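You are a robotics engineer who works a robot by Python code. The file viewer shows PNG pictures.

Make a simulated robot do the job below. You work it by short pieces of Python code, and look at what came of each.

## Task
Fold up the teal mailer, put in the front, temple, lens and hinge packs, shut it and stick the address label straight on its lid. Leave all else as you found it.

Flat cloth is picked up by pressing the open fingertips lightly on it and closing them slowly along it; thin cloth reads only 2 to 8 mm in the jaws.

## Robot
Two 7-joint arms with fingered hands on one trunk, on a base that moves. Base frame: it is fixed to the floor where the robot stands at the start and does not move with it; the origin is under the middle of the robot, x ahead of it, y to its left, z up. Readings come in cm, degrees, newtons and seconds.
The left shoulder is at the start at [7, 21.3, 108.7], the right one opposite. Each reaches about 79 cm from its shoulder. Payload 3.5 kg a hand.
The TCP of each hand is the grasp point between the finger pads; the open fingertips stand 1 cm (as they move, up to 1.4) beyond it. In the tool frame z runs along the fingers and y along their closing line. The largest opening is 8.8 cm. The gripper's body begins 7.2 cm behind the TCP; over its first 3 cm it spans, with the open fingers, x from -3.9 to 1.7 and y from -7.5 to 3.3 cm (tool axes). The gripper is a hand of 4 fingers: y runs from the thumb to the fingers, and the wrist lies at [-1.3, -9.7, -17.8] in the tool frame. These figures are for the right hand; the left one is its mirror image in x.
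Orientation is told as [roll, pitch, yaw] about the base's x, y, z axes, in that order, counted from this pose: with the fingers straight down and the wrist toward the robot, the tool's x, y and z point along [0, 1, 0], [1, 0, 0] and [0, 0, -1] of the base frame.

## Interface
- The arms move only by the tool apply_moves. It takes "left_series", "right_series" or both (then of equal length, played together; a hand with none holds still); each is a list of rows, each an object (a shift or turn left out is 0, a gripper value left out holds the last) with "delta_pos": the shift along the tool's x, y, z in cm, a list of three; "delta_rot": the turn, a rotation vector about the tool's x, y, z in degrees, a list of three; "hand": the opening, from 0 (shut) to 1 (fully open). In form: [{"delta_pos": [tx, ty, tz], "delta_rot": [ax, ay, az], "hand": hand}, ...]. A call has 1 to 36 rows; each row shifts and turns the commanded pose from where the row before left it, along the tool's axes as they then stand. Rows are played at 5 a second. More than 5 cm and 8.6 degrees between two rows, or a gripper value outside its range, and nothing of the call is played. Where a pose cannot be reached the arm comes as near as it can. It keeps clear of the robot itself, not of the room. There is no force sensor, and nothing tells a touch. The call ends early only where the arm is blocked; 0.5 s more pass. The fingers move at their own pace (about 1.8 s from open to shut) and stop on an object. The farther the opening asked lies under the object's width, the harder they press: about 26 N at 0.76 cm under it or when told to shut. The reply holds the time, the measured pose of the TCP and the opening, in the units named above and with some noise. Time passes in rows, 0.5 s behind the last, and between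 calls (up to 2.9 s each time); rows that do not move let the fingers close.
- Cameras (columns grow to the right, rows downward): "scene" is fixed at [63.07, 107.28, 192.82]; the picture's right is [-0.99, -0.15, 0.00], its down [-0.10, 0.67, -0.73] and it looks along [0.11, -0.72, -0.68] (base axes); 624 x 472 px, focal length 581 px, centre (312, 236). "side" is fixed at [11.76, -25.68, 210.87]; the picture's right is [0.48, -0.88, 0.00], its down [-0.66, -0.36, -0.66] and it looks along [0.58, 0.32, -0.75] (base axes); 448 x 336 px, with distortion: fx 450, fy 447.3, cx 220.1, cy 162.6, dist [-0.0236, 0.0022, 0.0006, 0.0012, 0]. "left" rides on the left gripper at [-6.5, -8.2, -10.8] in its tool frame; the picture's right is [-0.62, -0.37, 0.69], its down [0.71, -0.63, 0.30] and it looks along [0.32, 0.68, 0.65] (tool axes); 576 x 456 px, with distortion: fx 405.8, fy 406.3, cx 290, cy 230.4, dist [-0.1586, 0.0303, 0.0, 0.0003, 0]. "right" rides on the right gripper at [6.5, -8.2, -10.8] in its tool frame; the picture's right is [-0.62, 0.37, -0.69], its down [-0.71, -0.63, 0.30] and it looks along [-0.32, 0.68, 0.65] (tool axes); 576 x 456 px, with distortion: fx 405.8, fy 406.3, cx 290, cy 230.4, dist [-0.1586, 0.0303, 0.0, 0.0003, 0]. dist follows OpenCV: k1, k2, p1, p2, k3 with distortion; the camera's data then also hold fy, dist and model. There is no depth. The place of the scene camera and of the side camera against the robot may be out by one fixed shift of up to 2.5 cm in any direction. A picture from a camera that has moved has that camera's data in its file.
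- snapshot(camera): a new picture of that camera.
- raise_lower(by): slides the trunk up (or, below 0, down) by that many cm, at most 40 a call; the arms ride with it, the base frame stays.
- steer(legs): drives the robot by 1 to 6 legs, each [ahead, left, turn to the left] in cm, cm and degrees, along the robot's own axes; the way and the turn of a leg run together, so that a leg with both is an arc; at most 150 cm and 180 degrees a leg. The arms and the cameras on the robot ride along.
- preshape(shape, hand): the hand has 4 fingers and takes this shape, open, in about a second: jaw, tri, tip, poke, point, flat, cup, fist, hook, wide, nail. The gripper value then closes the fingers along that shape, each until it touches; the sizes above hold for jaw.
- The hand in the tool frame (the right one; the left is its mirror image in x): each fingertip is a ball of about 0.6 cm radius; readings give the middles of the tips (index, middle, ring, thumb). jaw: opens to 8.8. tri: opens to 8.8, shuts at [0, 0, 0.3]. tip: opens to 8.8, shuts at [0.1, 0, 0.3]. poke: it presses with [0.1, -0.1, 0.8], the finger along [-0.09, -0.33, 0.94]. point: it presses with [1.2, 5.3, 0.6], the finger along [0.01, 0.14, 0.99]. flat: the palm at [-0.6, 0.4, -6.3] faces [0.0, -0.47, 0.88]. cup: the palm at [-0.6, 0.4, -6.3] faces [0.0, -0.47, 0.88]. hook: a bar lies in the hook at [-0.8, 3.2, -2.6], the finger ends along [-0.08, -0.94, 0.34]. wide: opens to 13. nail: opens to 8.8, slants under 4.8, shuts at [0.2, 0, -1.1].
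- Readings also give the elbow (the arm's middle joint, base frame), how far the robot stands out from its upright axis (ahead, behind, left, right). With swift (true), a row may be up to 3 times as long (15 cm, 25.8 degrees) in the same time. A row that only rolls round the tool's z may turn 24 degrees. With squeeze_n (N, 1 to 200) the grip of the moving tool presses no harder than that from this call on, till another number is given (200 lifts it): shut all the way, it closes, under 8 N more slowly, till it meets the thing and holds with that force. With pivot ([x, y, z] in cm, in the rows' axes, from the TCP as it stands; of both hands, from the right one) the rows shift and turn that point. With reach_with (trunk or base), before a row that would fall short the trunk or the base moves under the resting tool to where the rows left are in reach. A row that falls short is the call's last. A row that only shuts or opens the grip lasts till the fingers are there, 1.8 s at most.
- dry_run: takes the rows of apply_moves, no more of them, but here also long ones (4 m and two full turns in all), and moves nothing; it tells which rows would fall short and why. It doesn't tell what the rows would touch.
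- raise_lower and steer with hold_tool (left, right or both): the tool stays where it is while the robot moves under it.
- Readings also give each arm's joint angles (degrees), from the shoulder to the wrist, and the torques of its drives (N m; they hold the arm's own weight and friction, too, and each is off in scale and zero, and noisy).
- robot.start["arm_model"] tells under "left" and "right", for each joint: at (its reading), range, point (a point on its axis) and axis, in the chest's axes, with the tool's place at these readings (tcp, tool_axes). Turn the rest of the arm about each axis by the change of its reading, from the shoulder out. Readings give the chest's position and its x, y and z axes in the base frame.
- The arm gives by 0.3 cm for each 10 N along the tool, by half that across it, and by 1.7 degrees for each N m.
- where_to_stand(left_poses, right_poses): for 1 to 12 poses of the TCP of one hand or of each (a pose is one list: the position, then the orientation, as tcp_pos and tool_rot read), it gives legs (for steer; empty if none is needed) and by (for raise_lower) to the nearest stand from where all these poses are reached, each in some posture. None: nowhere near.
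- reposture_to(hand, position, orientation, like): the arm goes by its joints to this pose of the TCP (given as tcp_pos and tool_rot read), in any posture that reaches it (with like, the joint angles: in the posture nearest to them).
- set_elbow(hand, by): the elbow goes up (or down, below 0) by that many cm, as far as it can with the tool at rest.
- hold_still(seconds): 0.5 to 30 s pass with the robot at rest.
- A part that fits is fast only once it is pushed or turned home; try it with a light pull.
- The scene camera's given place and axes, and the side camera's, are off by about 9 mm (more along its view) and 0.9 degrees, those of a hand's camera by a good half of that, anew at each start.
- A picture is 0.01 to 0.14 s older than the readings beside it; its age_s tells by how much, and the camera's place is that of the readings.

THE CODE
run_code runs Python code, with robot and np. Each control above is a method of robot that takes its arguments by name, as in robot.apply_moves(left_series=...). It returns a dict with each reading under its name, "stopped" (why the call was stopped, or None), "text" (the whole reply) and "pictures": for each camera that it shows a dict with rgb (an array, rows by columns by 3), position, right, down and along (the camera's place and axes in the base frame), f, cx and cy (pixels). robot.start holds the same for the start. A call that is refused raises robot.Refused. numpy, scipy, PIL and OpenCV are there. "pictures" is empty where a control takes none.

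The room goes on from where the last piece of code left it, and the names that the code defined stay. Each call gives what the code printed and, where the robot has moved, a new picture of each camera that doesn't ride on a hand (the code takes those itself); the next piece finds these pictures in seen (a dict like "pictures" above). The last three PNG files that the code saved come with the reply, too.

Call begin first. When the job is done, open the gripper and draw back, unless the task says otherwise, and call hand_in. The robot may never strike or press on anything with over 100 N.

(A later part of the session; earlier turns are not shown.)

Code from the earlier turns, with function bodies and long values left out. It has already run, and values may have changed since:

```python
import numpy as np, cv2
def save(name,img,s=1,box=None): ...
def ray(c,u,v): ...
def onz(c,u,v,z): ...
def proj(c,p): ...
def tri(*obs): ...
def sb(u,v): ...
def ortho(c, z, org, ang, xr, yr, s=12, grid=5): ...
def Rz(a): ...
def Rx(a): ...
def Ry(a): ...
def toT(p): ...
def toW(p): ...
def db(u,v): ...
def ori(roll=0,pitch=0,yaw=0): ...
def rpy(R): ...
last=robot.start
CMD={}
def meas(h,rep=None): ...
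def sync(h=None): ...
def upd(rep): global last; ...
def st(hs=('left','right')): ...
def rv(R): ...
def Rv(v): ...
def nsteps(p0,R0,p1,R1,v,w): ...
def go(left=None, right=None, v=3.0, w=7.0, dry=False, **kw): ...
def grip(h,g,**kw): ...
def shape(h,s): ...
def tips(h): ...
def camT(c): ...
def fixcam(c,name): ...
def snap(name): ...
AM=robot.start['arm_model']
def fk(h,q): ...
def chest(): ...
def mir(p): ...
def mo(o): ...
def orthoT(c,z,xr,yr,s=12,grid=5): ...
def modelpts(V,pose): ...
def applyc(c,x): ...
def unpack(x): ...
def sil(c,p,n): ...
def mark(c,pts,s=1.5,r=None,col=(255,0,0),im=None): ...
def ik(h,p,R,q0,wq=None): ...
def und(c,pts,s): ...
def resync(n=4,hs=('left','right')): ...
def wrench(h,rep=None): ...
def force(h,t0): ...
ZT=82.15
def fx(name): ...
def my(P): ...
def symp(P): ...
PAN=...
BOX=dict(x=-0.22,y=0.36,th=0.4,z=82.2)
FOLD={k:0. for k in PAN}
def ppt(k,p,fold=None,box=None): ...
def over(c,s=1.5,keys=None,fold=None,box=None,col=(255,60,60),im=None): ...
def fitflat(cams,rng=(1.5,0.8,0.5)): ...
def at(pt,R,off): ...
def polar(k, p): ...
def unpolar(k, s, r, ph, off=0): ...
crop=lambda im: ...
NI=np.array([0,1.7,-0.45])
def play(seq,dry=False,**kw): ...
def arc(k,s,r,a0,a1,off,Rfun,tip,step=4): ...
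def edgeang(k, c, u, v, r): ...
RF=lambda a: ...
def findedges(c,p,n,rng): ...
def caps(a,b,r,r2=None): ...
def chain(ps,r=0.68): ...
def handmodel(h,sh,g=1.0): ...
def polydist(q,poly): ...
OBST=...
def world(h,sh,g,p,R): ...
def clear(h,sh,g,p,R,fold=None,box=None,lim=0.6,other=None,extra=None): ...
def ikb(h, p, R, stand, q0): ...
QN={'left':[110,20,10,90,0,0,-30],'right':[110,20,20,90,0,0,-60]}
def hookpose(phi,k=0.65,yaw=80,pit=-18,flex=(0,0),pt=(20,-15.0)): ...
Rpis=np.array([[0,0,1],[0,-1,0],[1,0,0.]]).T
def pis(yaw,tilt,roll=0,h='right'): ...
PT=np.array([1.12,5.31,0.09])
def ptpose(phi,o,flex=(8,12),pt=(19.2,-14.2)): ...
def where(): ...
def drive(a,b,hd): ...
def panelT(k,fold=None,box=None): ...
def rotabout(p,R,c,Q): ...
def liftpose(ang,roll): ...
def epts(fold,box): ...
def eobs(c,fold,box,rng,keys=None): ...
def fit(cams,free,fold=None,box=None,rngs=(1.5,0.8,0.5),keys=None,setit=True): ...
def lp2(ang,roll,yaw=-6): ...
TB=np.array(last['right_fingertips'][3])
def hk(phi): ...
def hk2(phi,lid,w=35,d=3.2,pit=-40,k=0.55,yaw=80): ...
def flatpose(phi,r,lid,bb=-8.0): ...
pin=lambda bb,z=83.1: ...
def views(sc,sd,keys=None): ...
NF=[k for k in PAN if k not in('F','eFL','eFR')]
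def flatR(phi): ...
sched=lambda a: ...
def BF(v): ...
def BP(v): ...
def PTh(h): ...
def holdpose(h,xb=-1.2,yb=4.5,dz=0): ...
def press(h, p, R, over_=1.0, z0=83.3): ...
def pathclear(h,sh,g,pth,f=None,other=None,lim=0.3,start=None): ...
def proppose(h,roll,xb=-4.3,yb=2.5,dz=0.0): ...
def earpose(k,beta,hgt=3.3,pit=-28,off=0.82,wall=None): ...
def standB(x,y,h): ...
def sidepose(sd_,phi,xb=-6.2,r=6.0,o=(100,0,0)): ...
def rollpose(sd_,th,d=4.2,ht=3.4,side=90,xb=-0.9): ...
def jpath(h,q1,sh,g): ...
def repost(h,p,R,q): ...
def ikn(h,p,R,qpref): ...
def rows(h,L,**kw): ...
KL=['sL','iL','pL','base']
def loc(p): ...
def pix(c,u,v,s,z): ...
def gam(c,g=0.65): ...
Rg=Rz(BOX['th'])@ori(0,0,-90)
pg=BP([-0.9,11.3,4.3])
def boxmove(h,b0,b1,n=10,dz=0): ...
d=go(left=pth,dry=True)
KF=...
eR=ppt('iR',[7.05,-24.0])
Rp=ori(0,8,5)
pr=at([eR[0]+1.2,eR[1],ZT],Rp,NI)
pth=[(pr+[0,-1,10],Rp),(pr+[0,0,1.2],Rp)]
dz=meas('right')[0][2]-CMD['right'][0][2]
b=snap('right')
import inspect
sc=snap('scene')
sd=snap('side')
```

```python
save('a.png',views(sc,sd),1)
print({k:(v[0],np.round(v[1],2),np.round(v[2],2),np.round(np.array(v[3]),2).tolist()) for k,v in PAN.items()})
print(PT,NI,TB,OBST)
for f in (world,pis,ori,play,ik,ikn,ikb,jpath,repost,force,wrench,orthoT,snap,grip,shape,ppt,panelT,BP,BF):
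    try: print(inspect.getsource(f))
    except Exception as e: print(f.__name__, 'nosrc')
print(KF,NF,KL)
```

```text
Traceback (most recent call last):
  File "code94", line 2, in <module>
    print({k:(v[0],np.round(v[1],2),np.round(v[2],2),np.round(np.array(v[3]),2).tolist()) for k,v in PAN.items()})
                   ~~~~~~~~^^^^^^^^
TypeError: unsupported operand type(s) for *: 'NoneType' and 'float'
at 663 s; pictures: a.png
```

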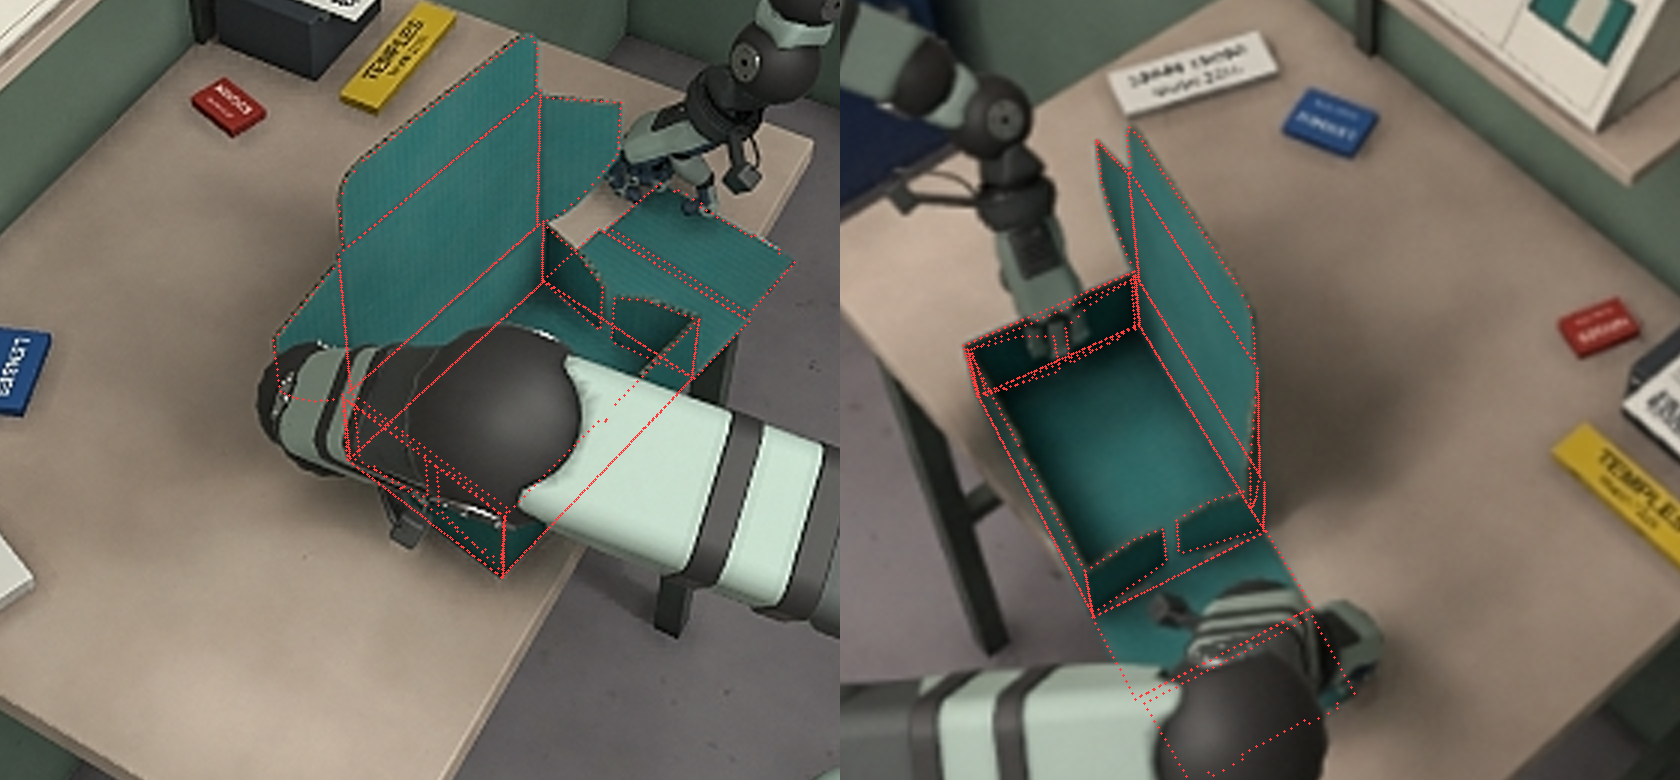

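```python
for k,v in PAN.items(): print(k,v[0],v[1],v[2],np.round(np.array(v[3]),2).tolist())
print(PT,NI,TB,OBST)
print(KF,NF,KL)
```

```text
base None None None [[-7.5, 11.65], [7.5, 11.65], [7.5, -11.65], [-7.5, -11.65]]
F base (-7.5, 0) (0, 1) [[-7.5, 11.45], [-14.7, 11.45], [-14.7, 1.0], [-13.8, 0.1], [-13.8, -0.1], [-14.7, -1.0], [-14.7, -11.45], [-7.5, -11.45]]
B base (7.5, 0) (0, -1) [[7.5, 11.45], [14.8, 11.45], [14.8, -11.45], [7.5, -11.45]]
lid B (14.8, 0) (0, -1) [[14.8, 10.7], [29.4, 10.7], [29.4, -10.7], [14.8, -10.7]]
tuck lid (29.4, 0) (0, -1) [[29.4, 10.25], [33.8, 10.25], [35.4, 9.5], [36.05, 7.8], [36.05, -7.8], [35.4, -9.5], [33.8, -10.25], [29.4, -10.25]]
eFL F (0, 11.45) (1, 0) [[-7.75, 11.45], [-7.75, 18.1], [-8.2, 18.5], [-12.96, 18.5], [-14.27, 15.95], [-14.5, 11.45]]
eBL B (0, 11.45) (1, 0) [[7.75, 11.45], [7.75, 18.1], [8.2, 18.5], [12.96, 18.5], [14.27, 15.95], [14.5, 11.45]]
sL base (0, 11.65) (1, 0) [[-7.6, 11.65], [-7.6, 19.25], [7.6, 19.25], [7.6, 11.65]]
pL sL (0, 19.25) (1, 0) [[-7.2, 19.25], [-7.2, 19.9], [7.2, 19.9], [7.2, 19.25]]
iL pL (0, 19.9) (1, 0) [[-7.2, 19.9], [-6.9, 27.0], [-5.4, 27.0], [-5.2, 27.35], [-2.8, 27.35], [-2.6, 27.0], [2.6, 27.0], [2.8, 27.35], [5.2, 27.35], [5.4, 27.0], [6.9, 27.0], [7.2, 19.9]]
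wL lid (0, 10.7) (1, 0) [[15.0, 10.7], [15.5, 12.4], [16.9, 14.1], [18.8, 15.7], [21.0, 17.15], [26.4, 17.15], [28.7, 10.7]]
eFR F (0, -11.45) (-1, 0) [[-7.75, -11.45], [-7.75, -18.1], [-8.2, -18.5], [-12.96, -18.5], [-14.27, -15.95], [-14.5, -11.45]]
eBR B (0, -11.45) (-1, 0) [[7.75, -11.45], [7.75, -18.1], [8.2, -18.5], [12.96, -18.5], [14.27, -15.95], [14.5, -11.45]]
sR base (0, -11.65) (-1, 0) [[-7.6, -11.65], [-7.6, -19.25], [7.6, -19.25], [7.6, -11.65]]
pR sR (0, -19.25) (-1, 0) [[-7.2, -19.25], [-7.2, -19.9], [7.2, -19.9], [7.2, -19.25]]
iR pR (0, -19.9) (-1, 0) [[-7.2, -19.9], [-6.9, -27.0], [-5.4, -27.0], [-5.2, -27.35], [-2.8, -27.35], [-2.6, -27.0], [2.6, -27.0], [2.8, -27.35], [5.2, -27.35], [5.4, -27.0], [6.9, -27.0], [7.2, -19.9]]
wR lid (0, -10.7) (-1, 0) [[15.0, -10.7], [15.5, -12.4], [16.9, -14.1], [18.8, -15.7], [21.0, -17.15], [26.4, -17.15], [28.7, -10.7]]
[1.12 5.31 0.09] [ 0.    1.7  -0.45] [-0.04 -3.1  -1.13] {'disp': ((27.8, -34, 82), (41, -22.3, 93)), 'shelf': ((19, -26, 120), (42, 26, 170)), 'temples': ((20.6, -36, 82), (25.3, -21.3, 83.5)), 'table': ((-15.2, -38.5, 79), (41, 39.5, 82.1))}
['sR', 'iR', 'lid', 'tuck', 'wL', 'wR', 'base', 'sL', 'B'] ['base', 'B', 'lid', 'tuck', 'eBL', 'sL', 'pL', 'iL', 'wL', 'eBR', 'sR', 'pR', 'iR', 'wR'] ['sL', 'iL', 'pL', 'base']
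at 663 s; pictures: none, as the robot has not moved
```

```python
pl,Rl=CMD['left'];pr,Rr=CMD['right']
go(left=(pl+[-0.5,0,0],Rl),right=(pr+[-0.8,0,0],Rr),v=0.3)
pr,Rr=CMD['right']
go(right=[(pr+[0.8,0,0.5],Rr),(pr+[0.8,-1.5,6],Rr)],v=1.5)
sc=snap('scene'); sd=snap('side')
BOX['x']-=0.6
fit([sc,sd],['x','y','th','wR','lid'],keys=KF+['F'])
save('a.png',views(sc,sd),1);st()
print(ppt('sR',[[-7.6,-17.65],[-6.2,-17.65]]))
```

```text
fit {'x': '-7.06~0.0', 'y': '1.98~0.0', 'th': '-11.03~0.2', 'wR': '37.43~1.7', 'lid': '1.03~0.2'} [97, 95] 0.3
l: p=[-6.07 13.12 86.51] rpy=[  -0.1    0.3 -105.1] w=0.32 jaw err=[-0.02 -0.03  0.01] rerr=[ 0.3  0.  -0.1] q= [ 110   14   23   84  -10  -41 -104] elb [-20.  32. 126.]
r: p=[ -6.88 -24.8   87.73] rpy=[0.3 8.  5.3] w=3.63 nail err=[-0.01 -0.01 -0.07] rerr=[0.3 0.  0.3] q= [130  50  17 119  26  18 -40] elb [-28. -39. 129.]
[[-17.89 -13.89  82.2 ]
 [-16.52 -14.15  82.2 ]]
at 666 s; pictures: scene, side, a.png
```

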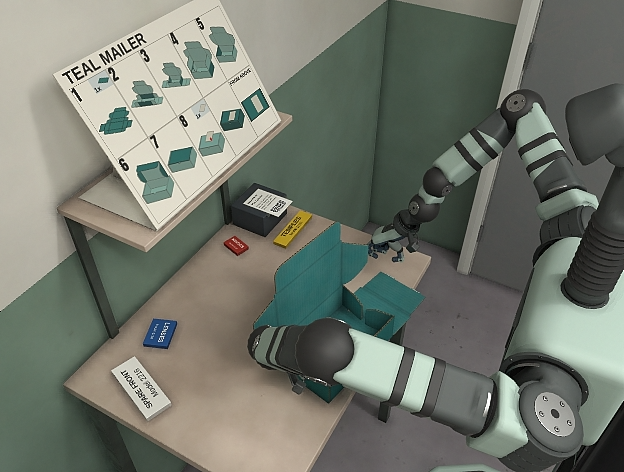

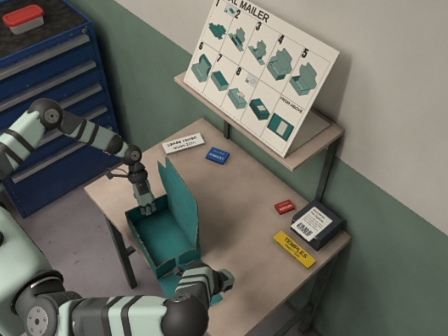

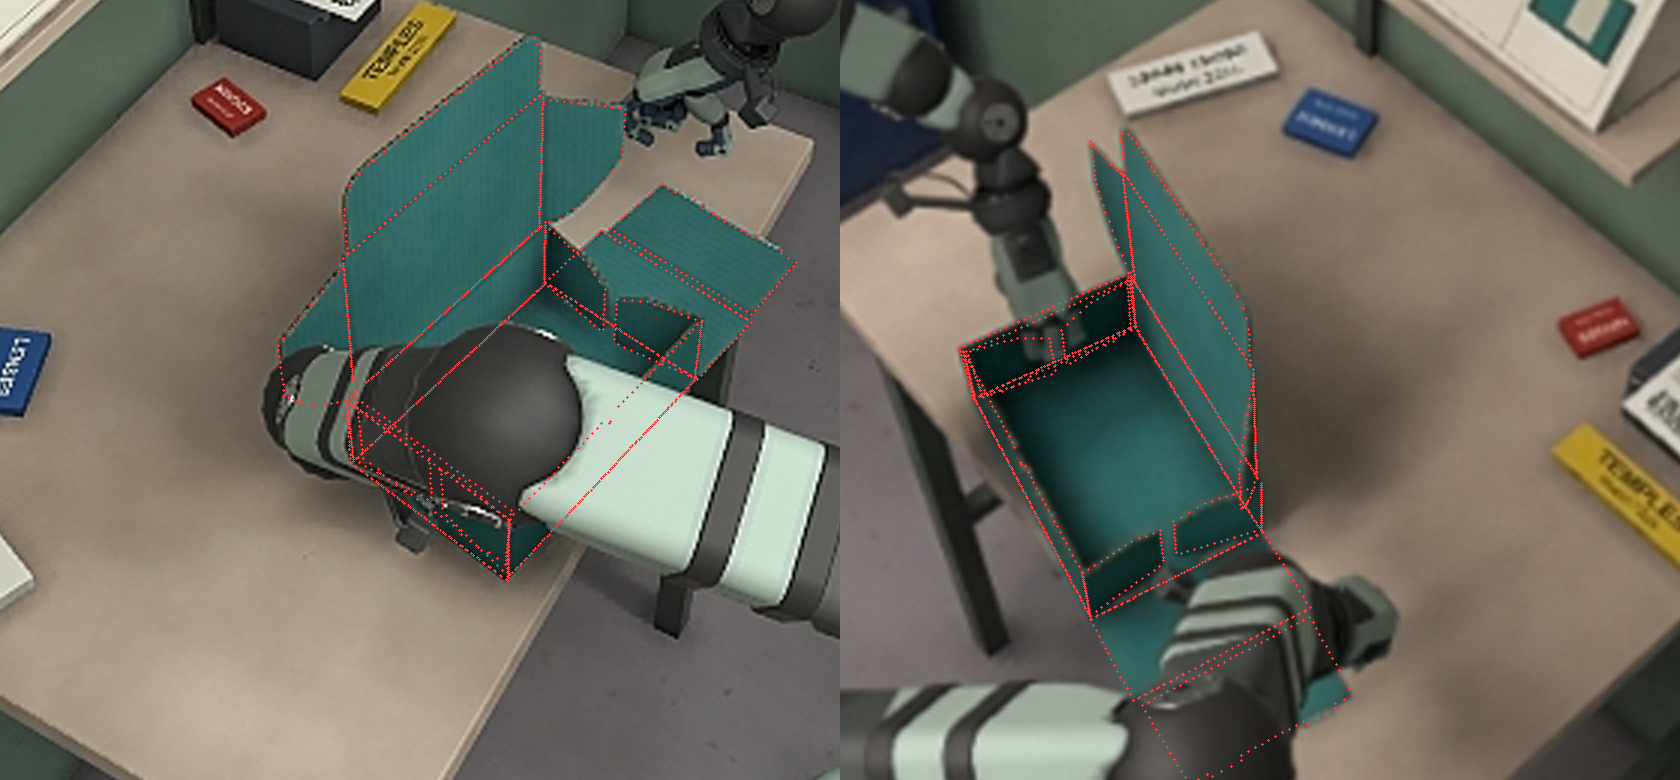

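```python
FOLD['wR']=35
pl,Rl=CMD['left']
pp,Rp=proppose('left',8,xb=-2.2,yb=-1.5)
pthL=[(pl+[0,0,6.5],Rl),(np.r_[pp[:2],93],Rp),(np.r_[pp[:2],84.6],Rp)]
print(pathclear('left','jaw',0.5,pthL[:2],lim=0.6)); print(clear('left','jaw',0.9,np.r_[pp[:2],83.3],Rp,lim=1.5))
print(go(left=pthL,dry=True))
Rw=Rz(BOX['th'])@ori(0,-45,20)
def wingpt(w,l,s=4.9,hh=6.5,off=0.8):
    f={**FOLD,'wR':w,'lid':l}
    return ppt('wR',[14.8+hh,-(10.7+s),off],f),f
oth=('left','jaw',0.9,np.r_[pp[:2],83.3],Rp)
W=[]
for w,l,off in [(35,1,3),(35,1,0.8),(15,-9,0.8),(0,-16,0.8),(-20,-22,0.8),(-33,-27,0.8)]:
    q,f=wingpt(w,l,off=off);p=at(q,Rw,PT);W.append((p,Rw));print(w,l,loc(q).round(1),p.round(1),clear('right','point',1,p,Rw,f,other=oth,lim=1.0))
pr,Rr=CMD['right']
pthR=[(pr+[-3,-2,6],Rr),(W[0][0]+BF([-3,-3,1]),Rw)]+W
print(pathclear('right','point',1,pthR[:3],other=oth,lim=0.8));print(go(right=pthR,dry=True))
```

```text
[]
index/base:0.1 index/table:0.2 middle/base:0.2 thumb/base:0.2 middle/table:0.3 thumb/table:0.3 ring/base:0.7 ring/table:0.8
every row is in reach
left fingertips at the last pose, as now bent (base frame): [[65.6, 27.0, 84.3], [66.7, 26.5, 84.4], [68.0, 25.7, 84.9], [66.8, 28.3, 84.4]]
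35 1 [  2.6 -13.   13.9] [-10.6 -13.   92.4] 
35 1 [  4.4 -14.3  13.9] [ -9.1 -14.5  92.4] index/wR:0.1
15 -9 [  7.  -15.2  14.1] [ -6.7 -16.   92.6] index/wR:0.1
0 -16 [  9.  -15.6  13.7] [ -4.8 -16.7  92.2] index/wR:0.1
-20 -22 [ 11.2 -15.6  12.9] [ -2.6 -17.2  91.4] index/wR:0.1
-33 -27 [ 12.6 -15.2  12. ] [ -1.2 -17.1  90.5] index/wR:0.1
[]
right hand would fall short: row 7, 8, 9, 10, 11 (row 7: joint 4 at its end (1 is at the shoulder); short by 0.8 cm and 3.0 degrees; another posture of the arm reaches the last pose; with reach_with the robot looks for a place from which the rows are in reach)
right fingertips at the last pose, as now bent (base frame): [[69.1, 7.2, 92.9], [65.1, 7.2, 93.0], [64.0, 6.0, 93.4], [65.6, 7.9, 89.6]]
at 666 s; pictures: scene, side
```

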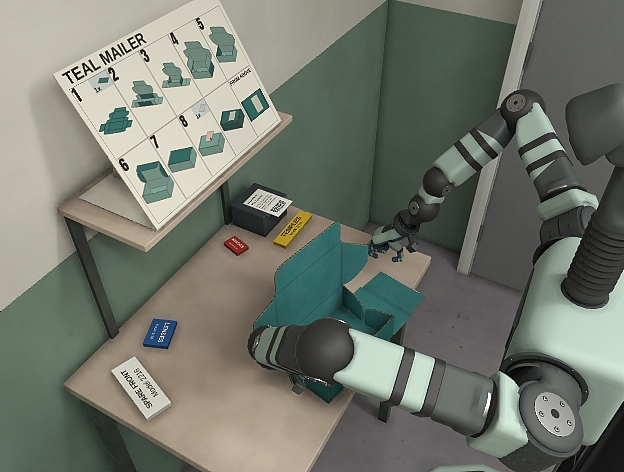

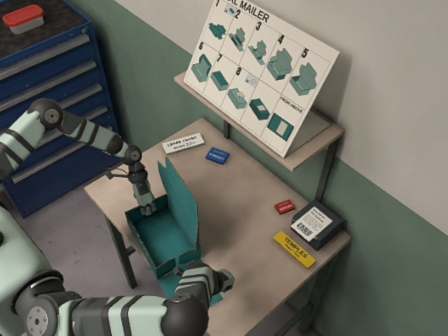

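```python
for pit,yw in [(-45,20),(-35,20),(-25,20),(-35,40),(-25,35)]:
    Rw=Rz(BOX['th'])@ori(0,pit,yw);W=[];cl=[]
    for w,l,off in [(35,1,2.2),(35,1,0.8),(15,-9,0.8),(0,-16,0.8),(-20,-22,0.8),(-33,-27,0.8)]:
        q,f=wingpt(w,l,off=off);p=at(q,Rw,PT);W.append((p,Rw));cl.append(clear('right','point',1,p,Rw,f,other=oth,lim=0.8))
    pthR=[(pr+[-3,-0.5,3],Rr),(W[0][0]+BF([-0.5,-4,0]),Rw)]+W
    print(pit,yw,cl,pathclear('right','point',1,pthR[:3],other=oth,lim=0.6));print('  ',go(right=pthR,dry=True)[:160])
```

```text
-45 20 ['', 'index/wR:0.1', 'index/wR:0.1', 'index/wR:0.1', 'index/wR:0.1', 'index/wR:0.1'] ['[2:0.3] index/wR:0.5']
   every row is in reach
right fingertips at the last pose, as now bent (base frame): [[69.1, 7.2, 92.9], [65.0, 7.2, 93.0], [64.0, 6.0, 93.4], [65.6, 7.9, 89.6]]
-35 20 ['', 'index/wR:0.1', 'index/wR:0.1', 'index/wR:0.1', 'index/wR:0.1', 'index/wR:0.1'] ['[2:0.3] index/wR:0.5']
   right hand would fall short: row 8 (row 8: joint 4 at its end (1 is at the shoulder); short by 0.7 cm and 3.0 degrees; another posture of the arm reaches the la
-25 20 ['', 'index/wR:0.1', 'index/wR:0.1', 'index/wR:0.1', 'index/wR:0.1', 'index/wR:0.1'] ['[2:0.3] index/wR:0.5']
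   right hand would fall short: row 6, 7 (row 6: joint 4 at its end (1 is at the shoulder); short by 0.9 cm and 3.0 degrees; another posture of the arm reaches the
-35 40 ['', 'index/wR:0.1', 'index/wR:0.1', 'index/wR:0.1', 'index/wR:0.1', 'index/wR:0.1'] ['[2:0.3] index/wR:0.5']
   every row is in reach
right fingertips at the last pose, as now bent (base frame): [[69.2, 6.2, 93.4], [65.5, 4.8, 94.2], [65.0, 3.3, 94.7], [65.2, 5.6, 90.8]]
-25 35 ['', 'index/wR:0.1', 'index/wR:0.1', 'index/wR:0.1', 'index/wR:0.1', 'index/wR:0.1'] ['[2:0.3] index/wR:0.5']
   every row is in reach
right fingertips at the last pose, as now bent (base frame): [[69.0, 6.4, 94.0], [65.4, 5.4, 95.5], [64.9, 4.0, 96.1], [64.6, 6.1, 92.1]]
at 666 s; pictures: scene, side
```

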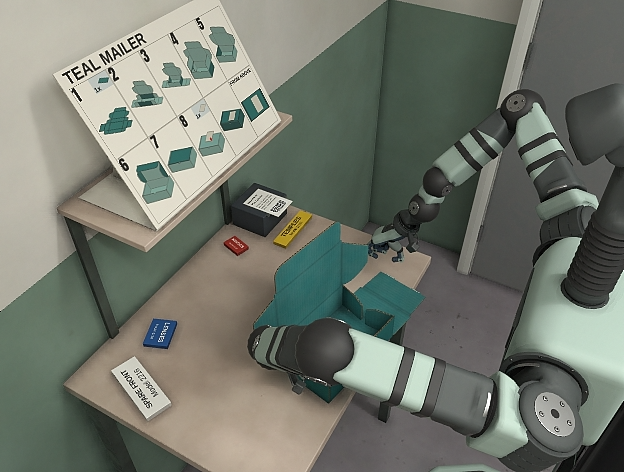

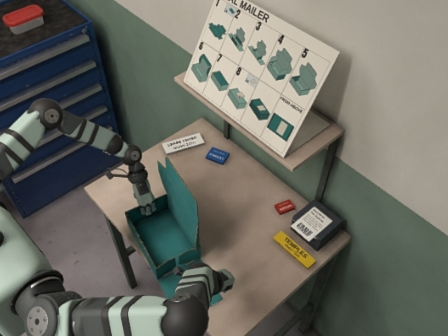

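```python
grip('left',0.45,squeeze_n=200)
go(left=pthL[:1],v=1.5)
go(left=[(np.r_[pp[:2],93],Rp,0.85)],v=2.5)
press('left',pp,Rp,over_=1.3)
shape('right','point')
Rw=Rz(BOX['th'])@ori(0,-45,20);W=[]
for w,l,off in [(35,1,2.2),(35,1,0.8),(15,-9,0.8),(0,-16,0.8),(-20,-22,0.8),(-33,-27,0.8)]:
    q,f=wingpt(w,l,off=off);W.append((at(q,Rw,PT),Rw))
pthR=[(pr+[-3,-0.5,3],Rr),(W[0][0]+BF([-1.0,-4,0]),Rw)]+W[:1]
t=go(right=pthR,dry=True);print(t[:100])
if t.startswith('every'): go(right=pthR,v=2)
sc=snap('scene'); sd=snap('side')
save('a.png',views(sc,sd),1);st()
```

```text
every row is in reach
right fingertips at the last pose, as now bent (base frame): [[65.0, 14.2, 96.
l: p=[-9.79  0.64 83.17] rpy=[  8.2  -0.6 -99.5] w=7.42 jaw err=[-0.29 -0.29  1.07] rerr=[-0.4 -0.2 -0.4] q= [105   3  31  92  -8 -13 -98] elb [-19.  26. 124.]
r: p=[ -9.99 -13.44  92.47] rpy=[  0.2 -44.9   8.8] w=8.08 point err=[0.06 0.1  0.09] rerr=[ 0.1  0.1 -0. ] q= [  29   58   84  137  -80   30 -164] elb [-36. -41. 103.]
at 680 s; pictures: scene, side, a.png
```

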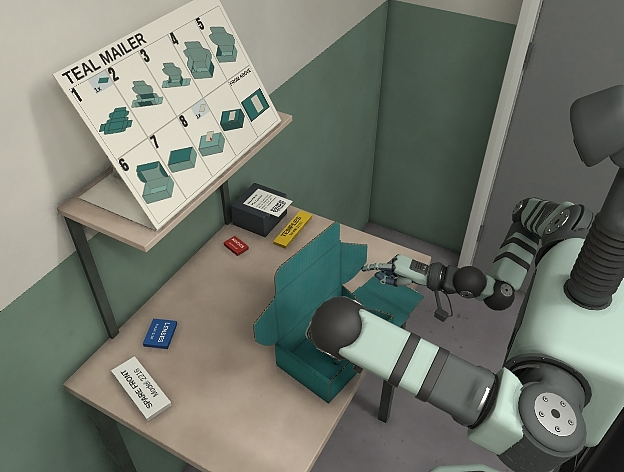

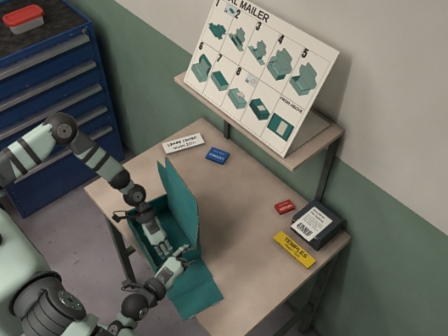

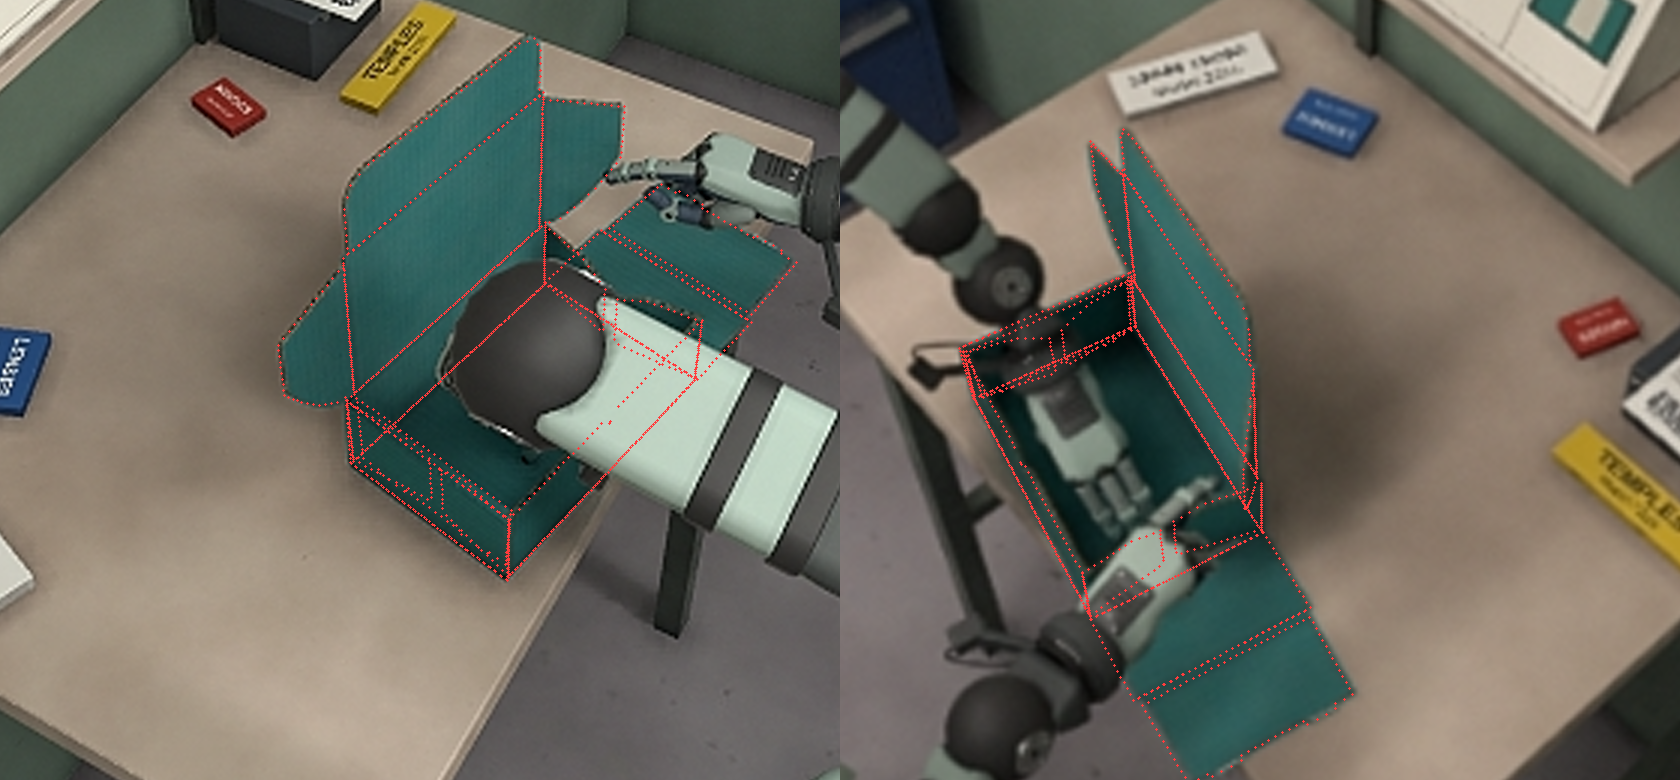

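```python
t=go(right=W[1:],dry=True);print(t[:100])
if t.startswith('every'): go(right=W[1:4],v=1.0)
sc=snap('scene'); sd=snap('side')
FOLD.update(wR=0,lid=-14)
fit([sc,sd],['x','y','th','wR','lid','B'],keys=KF+['F'],rngs=(2.5,1.5,0.8,0.5))
save('a.png',views(sc,sd),1);st()
```

```text
every row is in reach
right fingertips at the last pose, as now bent (base frame): [[71.9, 7.8, 94.2
fit {'x': '-6.93~0.0', 'y': '1.99~0.0', 'th': '-10.68~0.1', 'wR': '-6.05~1.2', 'lid': '-5.98~1.1', 'B': '86.75~0.8'} [165, 120] 0.23
l: p=[-9.77  0.64 83.15] rpy=[  8.2  -0.6 -99.5] w=7.18 jaw err=[-0.27 -0.29  1.05] rerr=[-0.4 -0.2 -0.4] q= [105   3  31  92  -8 -13 -98] elb [-19.  26. 124.]
r: p=[ -4.67 -16.71  92.36] rpy=[  0.2 -45.1   8.6] w=8.08 point err=[0.14 0.04 0.13] rerr=[ 0.2 -0.1 -0.2] q= [  37   66   87  128  -63   34 -142] elb [-35. -43. 106.]
at 683 s; pictures: scene, side, a.png
```

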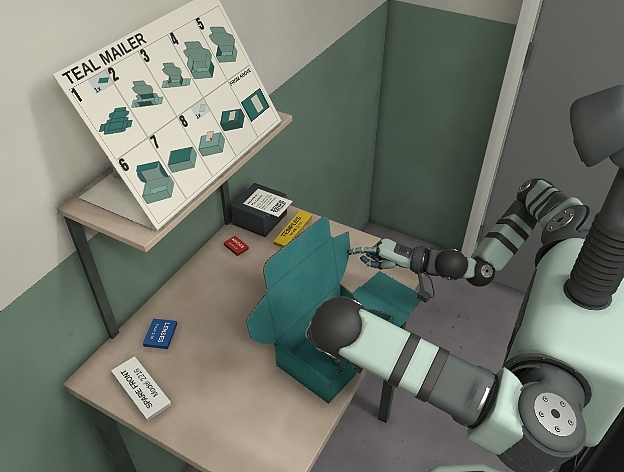

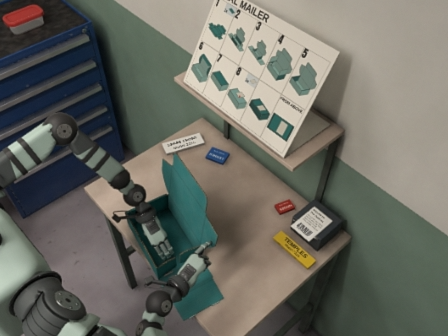

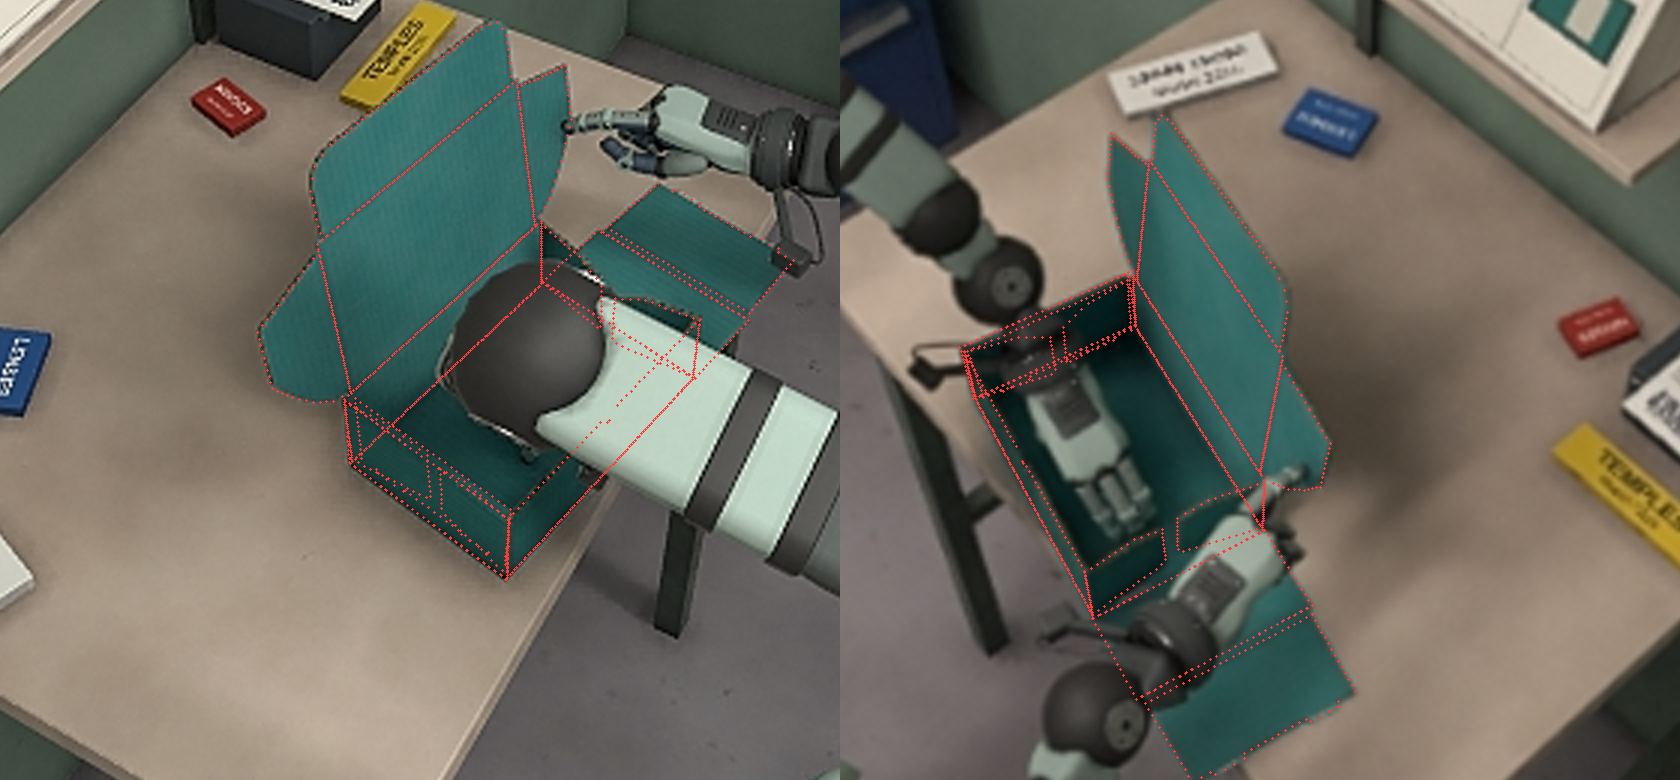

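```python
W2=[(at(wingpt(w,l,off=0.8)[0],Rw,PT),Rw) for w,l in [(-20,-7.5),(-34,-8)]]
go(right=W2,v=1.0)
upd(robot.hold_still(seconds=10))
sc=snap('scene'); sd=snap('side')
FOLD.update(wR=-33,lid=-8)
fit([sc,sd],['x','y','th','wR','lid','B'],keys=KF+['F'],rngs=(2.5,1.5,0.8,0.5))
save('a.png',views(sc,sd),1)
go(right=[W2[0],(at(wingpt(5,0,off=2.5)[0],Rw,PT),Rw)],v=1.5)
upd(robot.hold_still(seconds=1))
sc=snap('scene'); sd=snap('side')
FOLD.update(wR=0,lid=0)
fit([sc,sd],['x','y','th','wR','lid','B'],keys=KF+['F'],rngs=(2.5,1.5,0.8,0.5))
save('b.png',views(sc,sd),1);st()
```

```text
fit {'x': '-6.92~0.0', 'y': '1.99~0.0', 'th': '-10.68~0.1', 'wR': '-31.57~1.1', 'lid': '-9.41~1.1', 'B': '86.90~0.8'} [157, 116] 0.21
fit {'x': '-6.92~0.0', 'y': '1.98~0.0', 'th': '-10.64~0.1', 'wR': '-13.90~1.2', 'lid': '-4.12~1.1', 'B': '86.74~0.8'} [159, 128] 0.26
l: p=[-9.77  0.63 83.15] rpy=[  8.2  -0.6 -99.5] w=7.2 jaw err=[-0.26 -0.3   1.05] rerr=[-0.4 -0.2 -0.4] q= [105   3  31  92  -8 -13 -98] elb [-19.  26. 124.]
r: p=[ -7.87 -15.67  92.45] rpy=[  0.2 -45.    8.7] w=8.05 point err=[0.26 0.12 0.  ] rerr=[ 0.1  0.  -0.1] q= [  32   64   86  134  -72   32 -153] elb [-37. -42. 105.]
at 696 s; pictures: scene, side, a.png, b.png
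```

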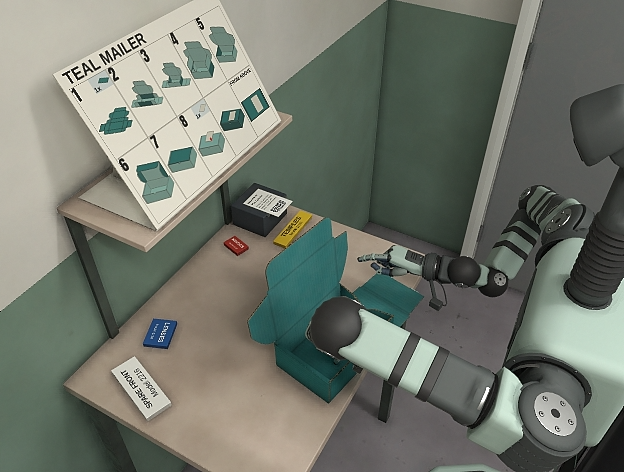

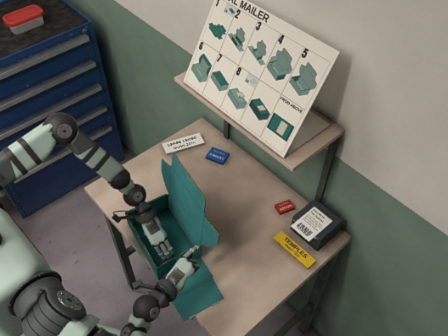

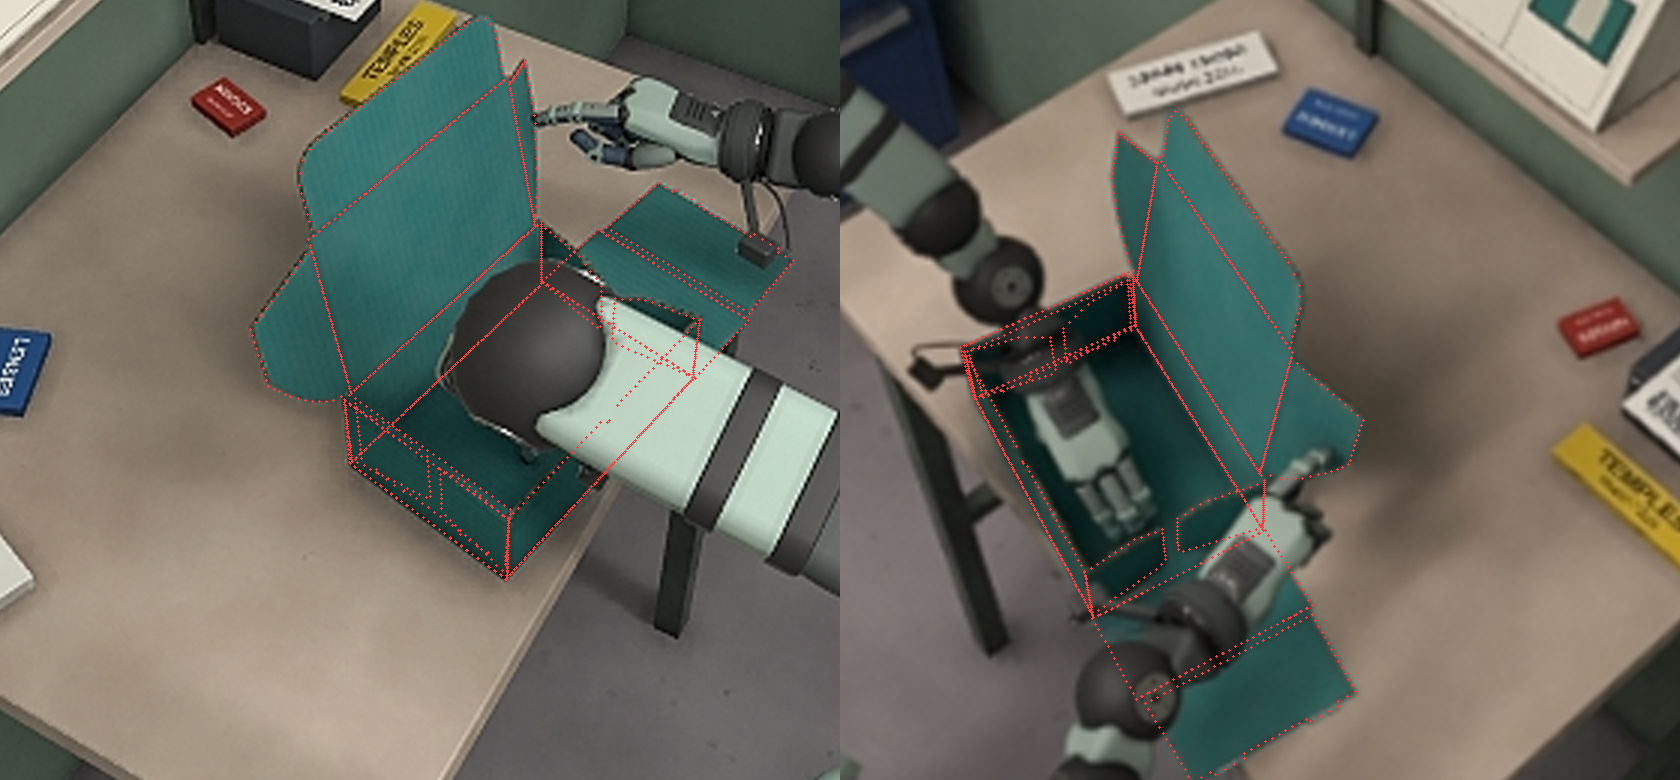

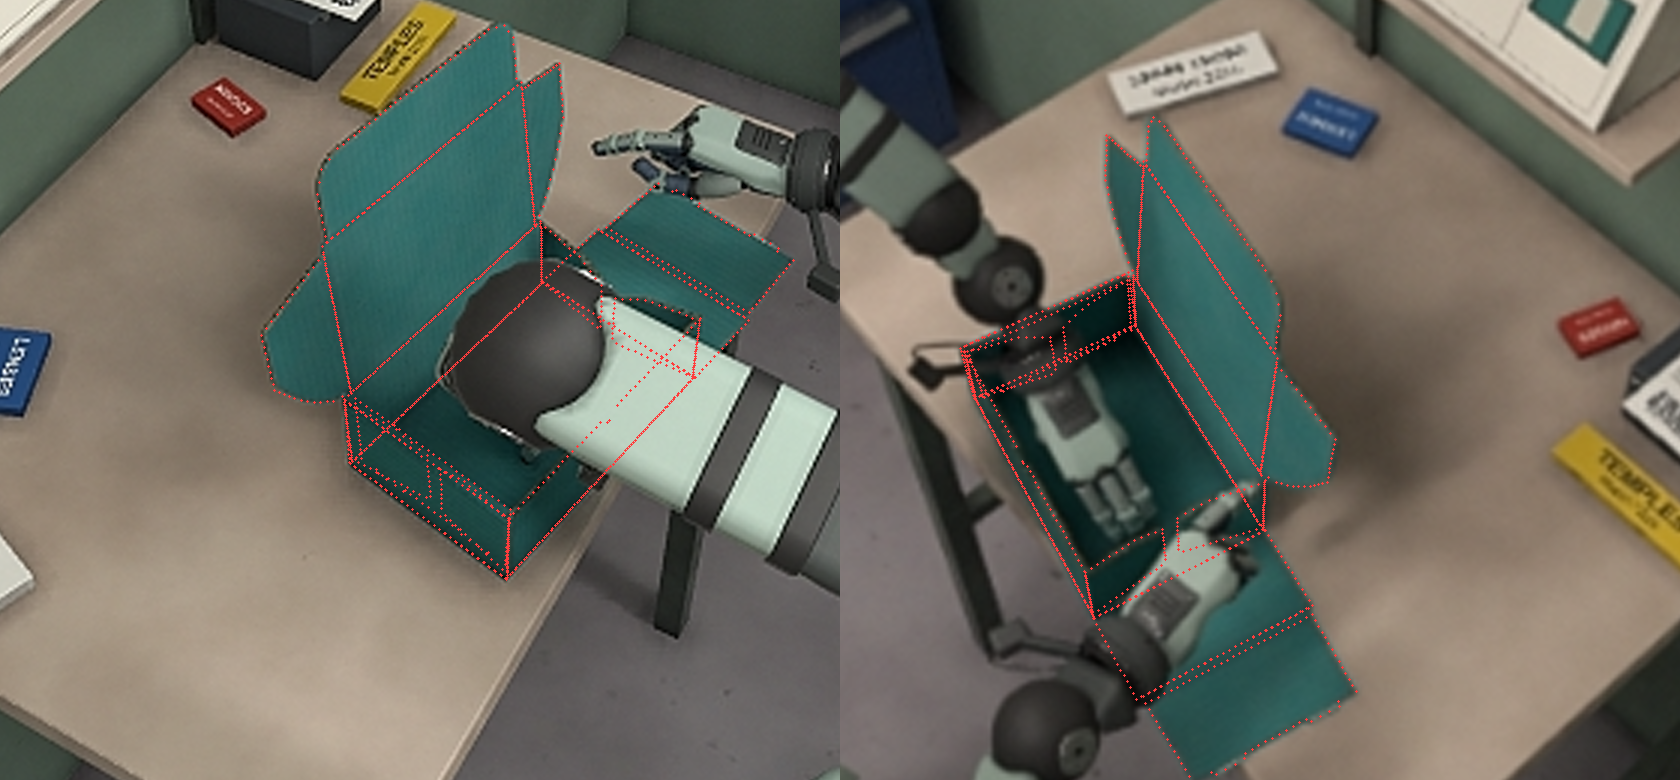

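```python
oth=('left','jaw',0.85,meas('left')[0],meas('left')[1])
print(Rpis, where())
for phi in (-12,0,10,30,60,89):
    p,R,f=sidepose('R',phi,xb=-6.3)
    if phi<0: f=FOLD
    print(phi,p.round(1),(p+R@PT).round(1),np.round(rpy(R)),clear('right','point',1,p,R,f,other=oth,lim=1.0))
    q,e=ikn('right',p,R,last['right_joint angles']);print('    ',q.round(),round(e,2))
print(AM['right']['range'],QN)
```

```text
[[ 0.  0.  1.]
 [ 0. -1.  0.]
 [ 1.  0.  0.]] (np.float64(-53.82487607952149), np.float64(3.0027345910279135), 3.3000000000000007)
-12 [-21.6 -13.9  79. ] [-16.3 -13.9  80.2] [90.  0. -1.] index/table:0.4
     [  9.  59.  92.  86. -54. -39. -35.] 0.03
0 [-21.7 -14.2  80.3] [-16.4 -14.2  81.4] [90.  0. -1.] index/sR:0.0 index/iR:0.1 index/pR:0.1 index/table:0.5 palm/iR:0.5 thumb/iR:0.5 thumb/pR:0.5 thumb/sR:0.6
     [ 11.  61.  89.  89. -55. -37. -35.] 0.03
10 [-21.7 -14.3  81.3] [-16.4 -14.3  82.4] [90.  0. -1.] index/sR:0.0 index/pR:0.3 index/iR:0.4 index/table:0.5 thumb/iR:0.7 thumb/pR:0.7 thumb/sR:0.8
     [ 13.  63.  87.  92. -55. -36. -36.] 0.02
30 [-21.6 -13.9  83.4] [-16.3 -13.8  84.5] [87.  0. -1.] index/sR:0.0 index/pR:0.7 index/iR:1.0
     [ 19.  69.  81. 101. -52. -31. -41.] 0.02
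60 [-21.3 -12.1  85.9] [-15.9 -12.   87. ] [82.  0. -1.] index/sR:0.0
     [ 25.  74.  79. 113. -45. -23. -49.] 0.02
89 [-20.7  -9.4  87.1] [-15.4  -9.2  88.2] [82.  0. -1.] index/sR:0.0 index/eFR:0.5 index/F:0.8
     [ 27.  72.  79. 117. -42. -18. -52.] 0.02
[[-66.0, 170.0], [-23.0, 147.0], [-147.0, 147.0], [2.0, 144.0], [-84.0, 84.0], [-115.0, 115.0], [-172.0, 172.0]] {'left': [110, 20, 10, 90, 0, 0, -30], 'right': [110, 20, 20, 90, 0, 0, -60]}
at 696 s; pictures: none, as the robot has not moved
```

```python
pr,Rr=CMD['right']
p0,R0,_=sidepose('R',-12,xb=-6.3)
Rm=Rr@Rv(rv(Rr.T@R0)*0.5)
pth=[(np.array([-14,-20,91.5]),Rm),(np.array([-24.5,-17,88]),R0),(np.array([-25.5,-15,84]),R0),(np.array([-25,-14.5,78.6]),R0),(p0+[-0.2,0,-0.3],R0)]
print(pathclear('right','point',1,pth,other=oth,lim=0.8));print(go(right=pth,dry=True)[:250])
```

```text
['[4:1.0] index/table:0.6']
every row is in reach
right fingertips at the last pose, as now bent (base frame): [[54.7, 15.6, 80.0], [47.5, 13.2, 78.0], [47.2, 12.8, 76.7], [51.4, 14.4, 80.3]]
at 696 s; pictures: scene, side
```

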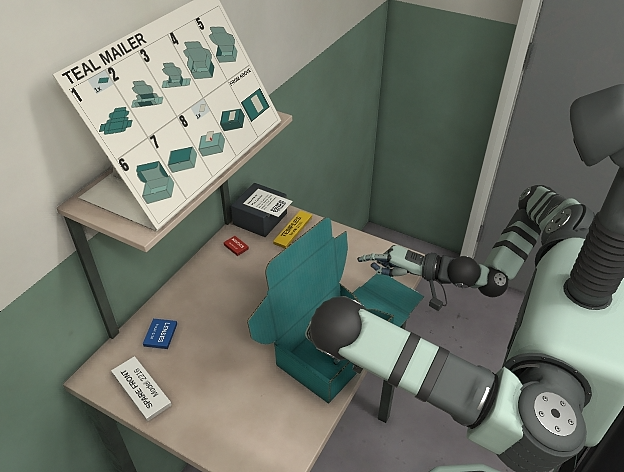

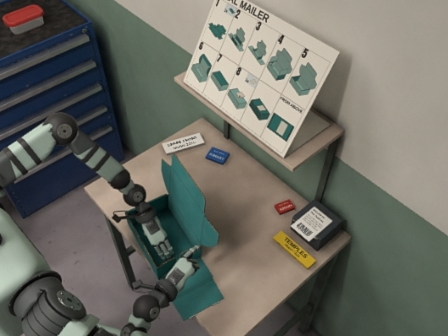

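```python
go(right=pth[:4],v=2.5);st()
go(right=(p0+[-1.0,0,-0.3],R0),v=1.0);st()
sc=snap('scene'); sd=snap('side');cr=snap('right')
save('a.png',views(sc,sd),1);save('b.png',over(cr,1.5),1)
```

```text
l: p=[-9.75  0.63 83.15] rpy=[  8.2  -0.6 -99.5] w=7.2 jaw err=[-0.25 -0.31  1.05] rerr=[-0.4 -0.2 -0.4] q= [105   3  31  92  -8 -13 -98] elb [-19.  26. 124.]
r: p=[-24.96 -14.36  78.52] rpy=[90.1  0.  -0.4] w=0.0 point err=[ 0.04  0.14 -0.08] rerr=[ 0.1 -0.   0.2] q= [ 14  57  75  83 -69 -36 -31] elb [-41. -41. 101.]
l: p=[-9.75  0.63 83.15] rpy=[  8.2  -0.6 -99.5] w=7.2 jaw err=[-0.25 -0.31  1.05] rerr=[-0.4 -0.2 -0.4] q= [105   3  31  92  -8 -13 -98] elb [-19.  26. 124.]
r: p=[-22.64 -13.77  78.65] rpy=[90.   0.  -0.6] w=0.0 point err=[-0.01  0.17 -0.08] rerr=[-0.  0.  0.] q= [ 18  57  75  83 -66 -35 -30] elb [-39. -41. 101.]
at 702 s; pictures: scene, side, a.png, b.png
```

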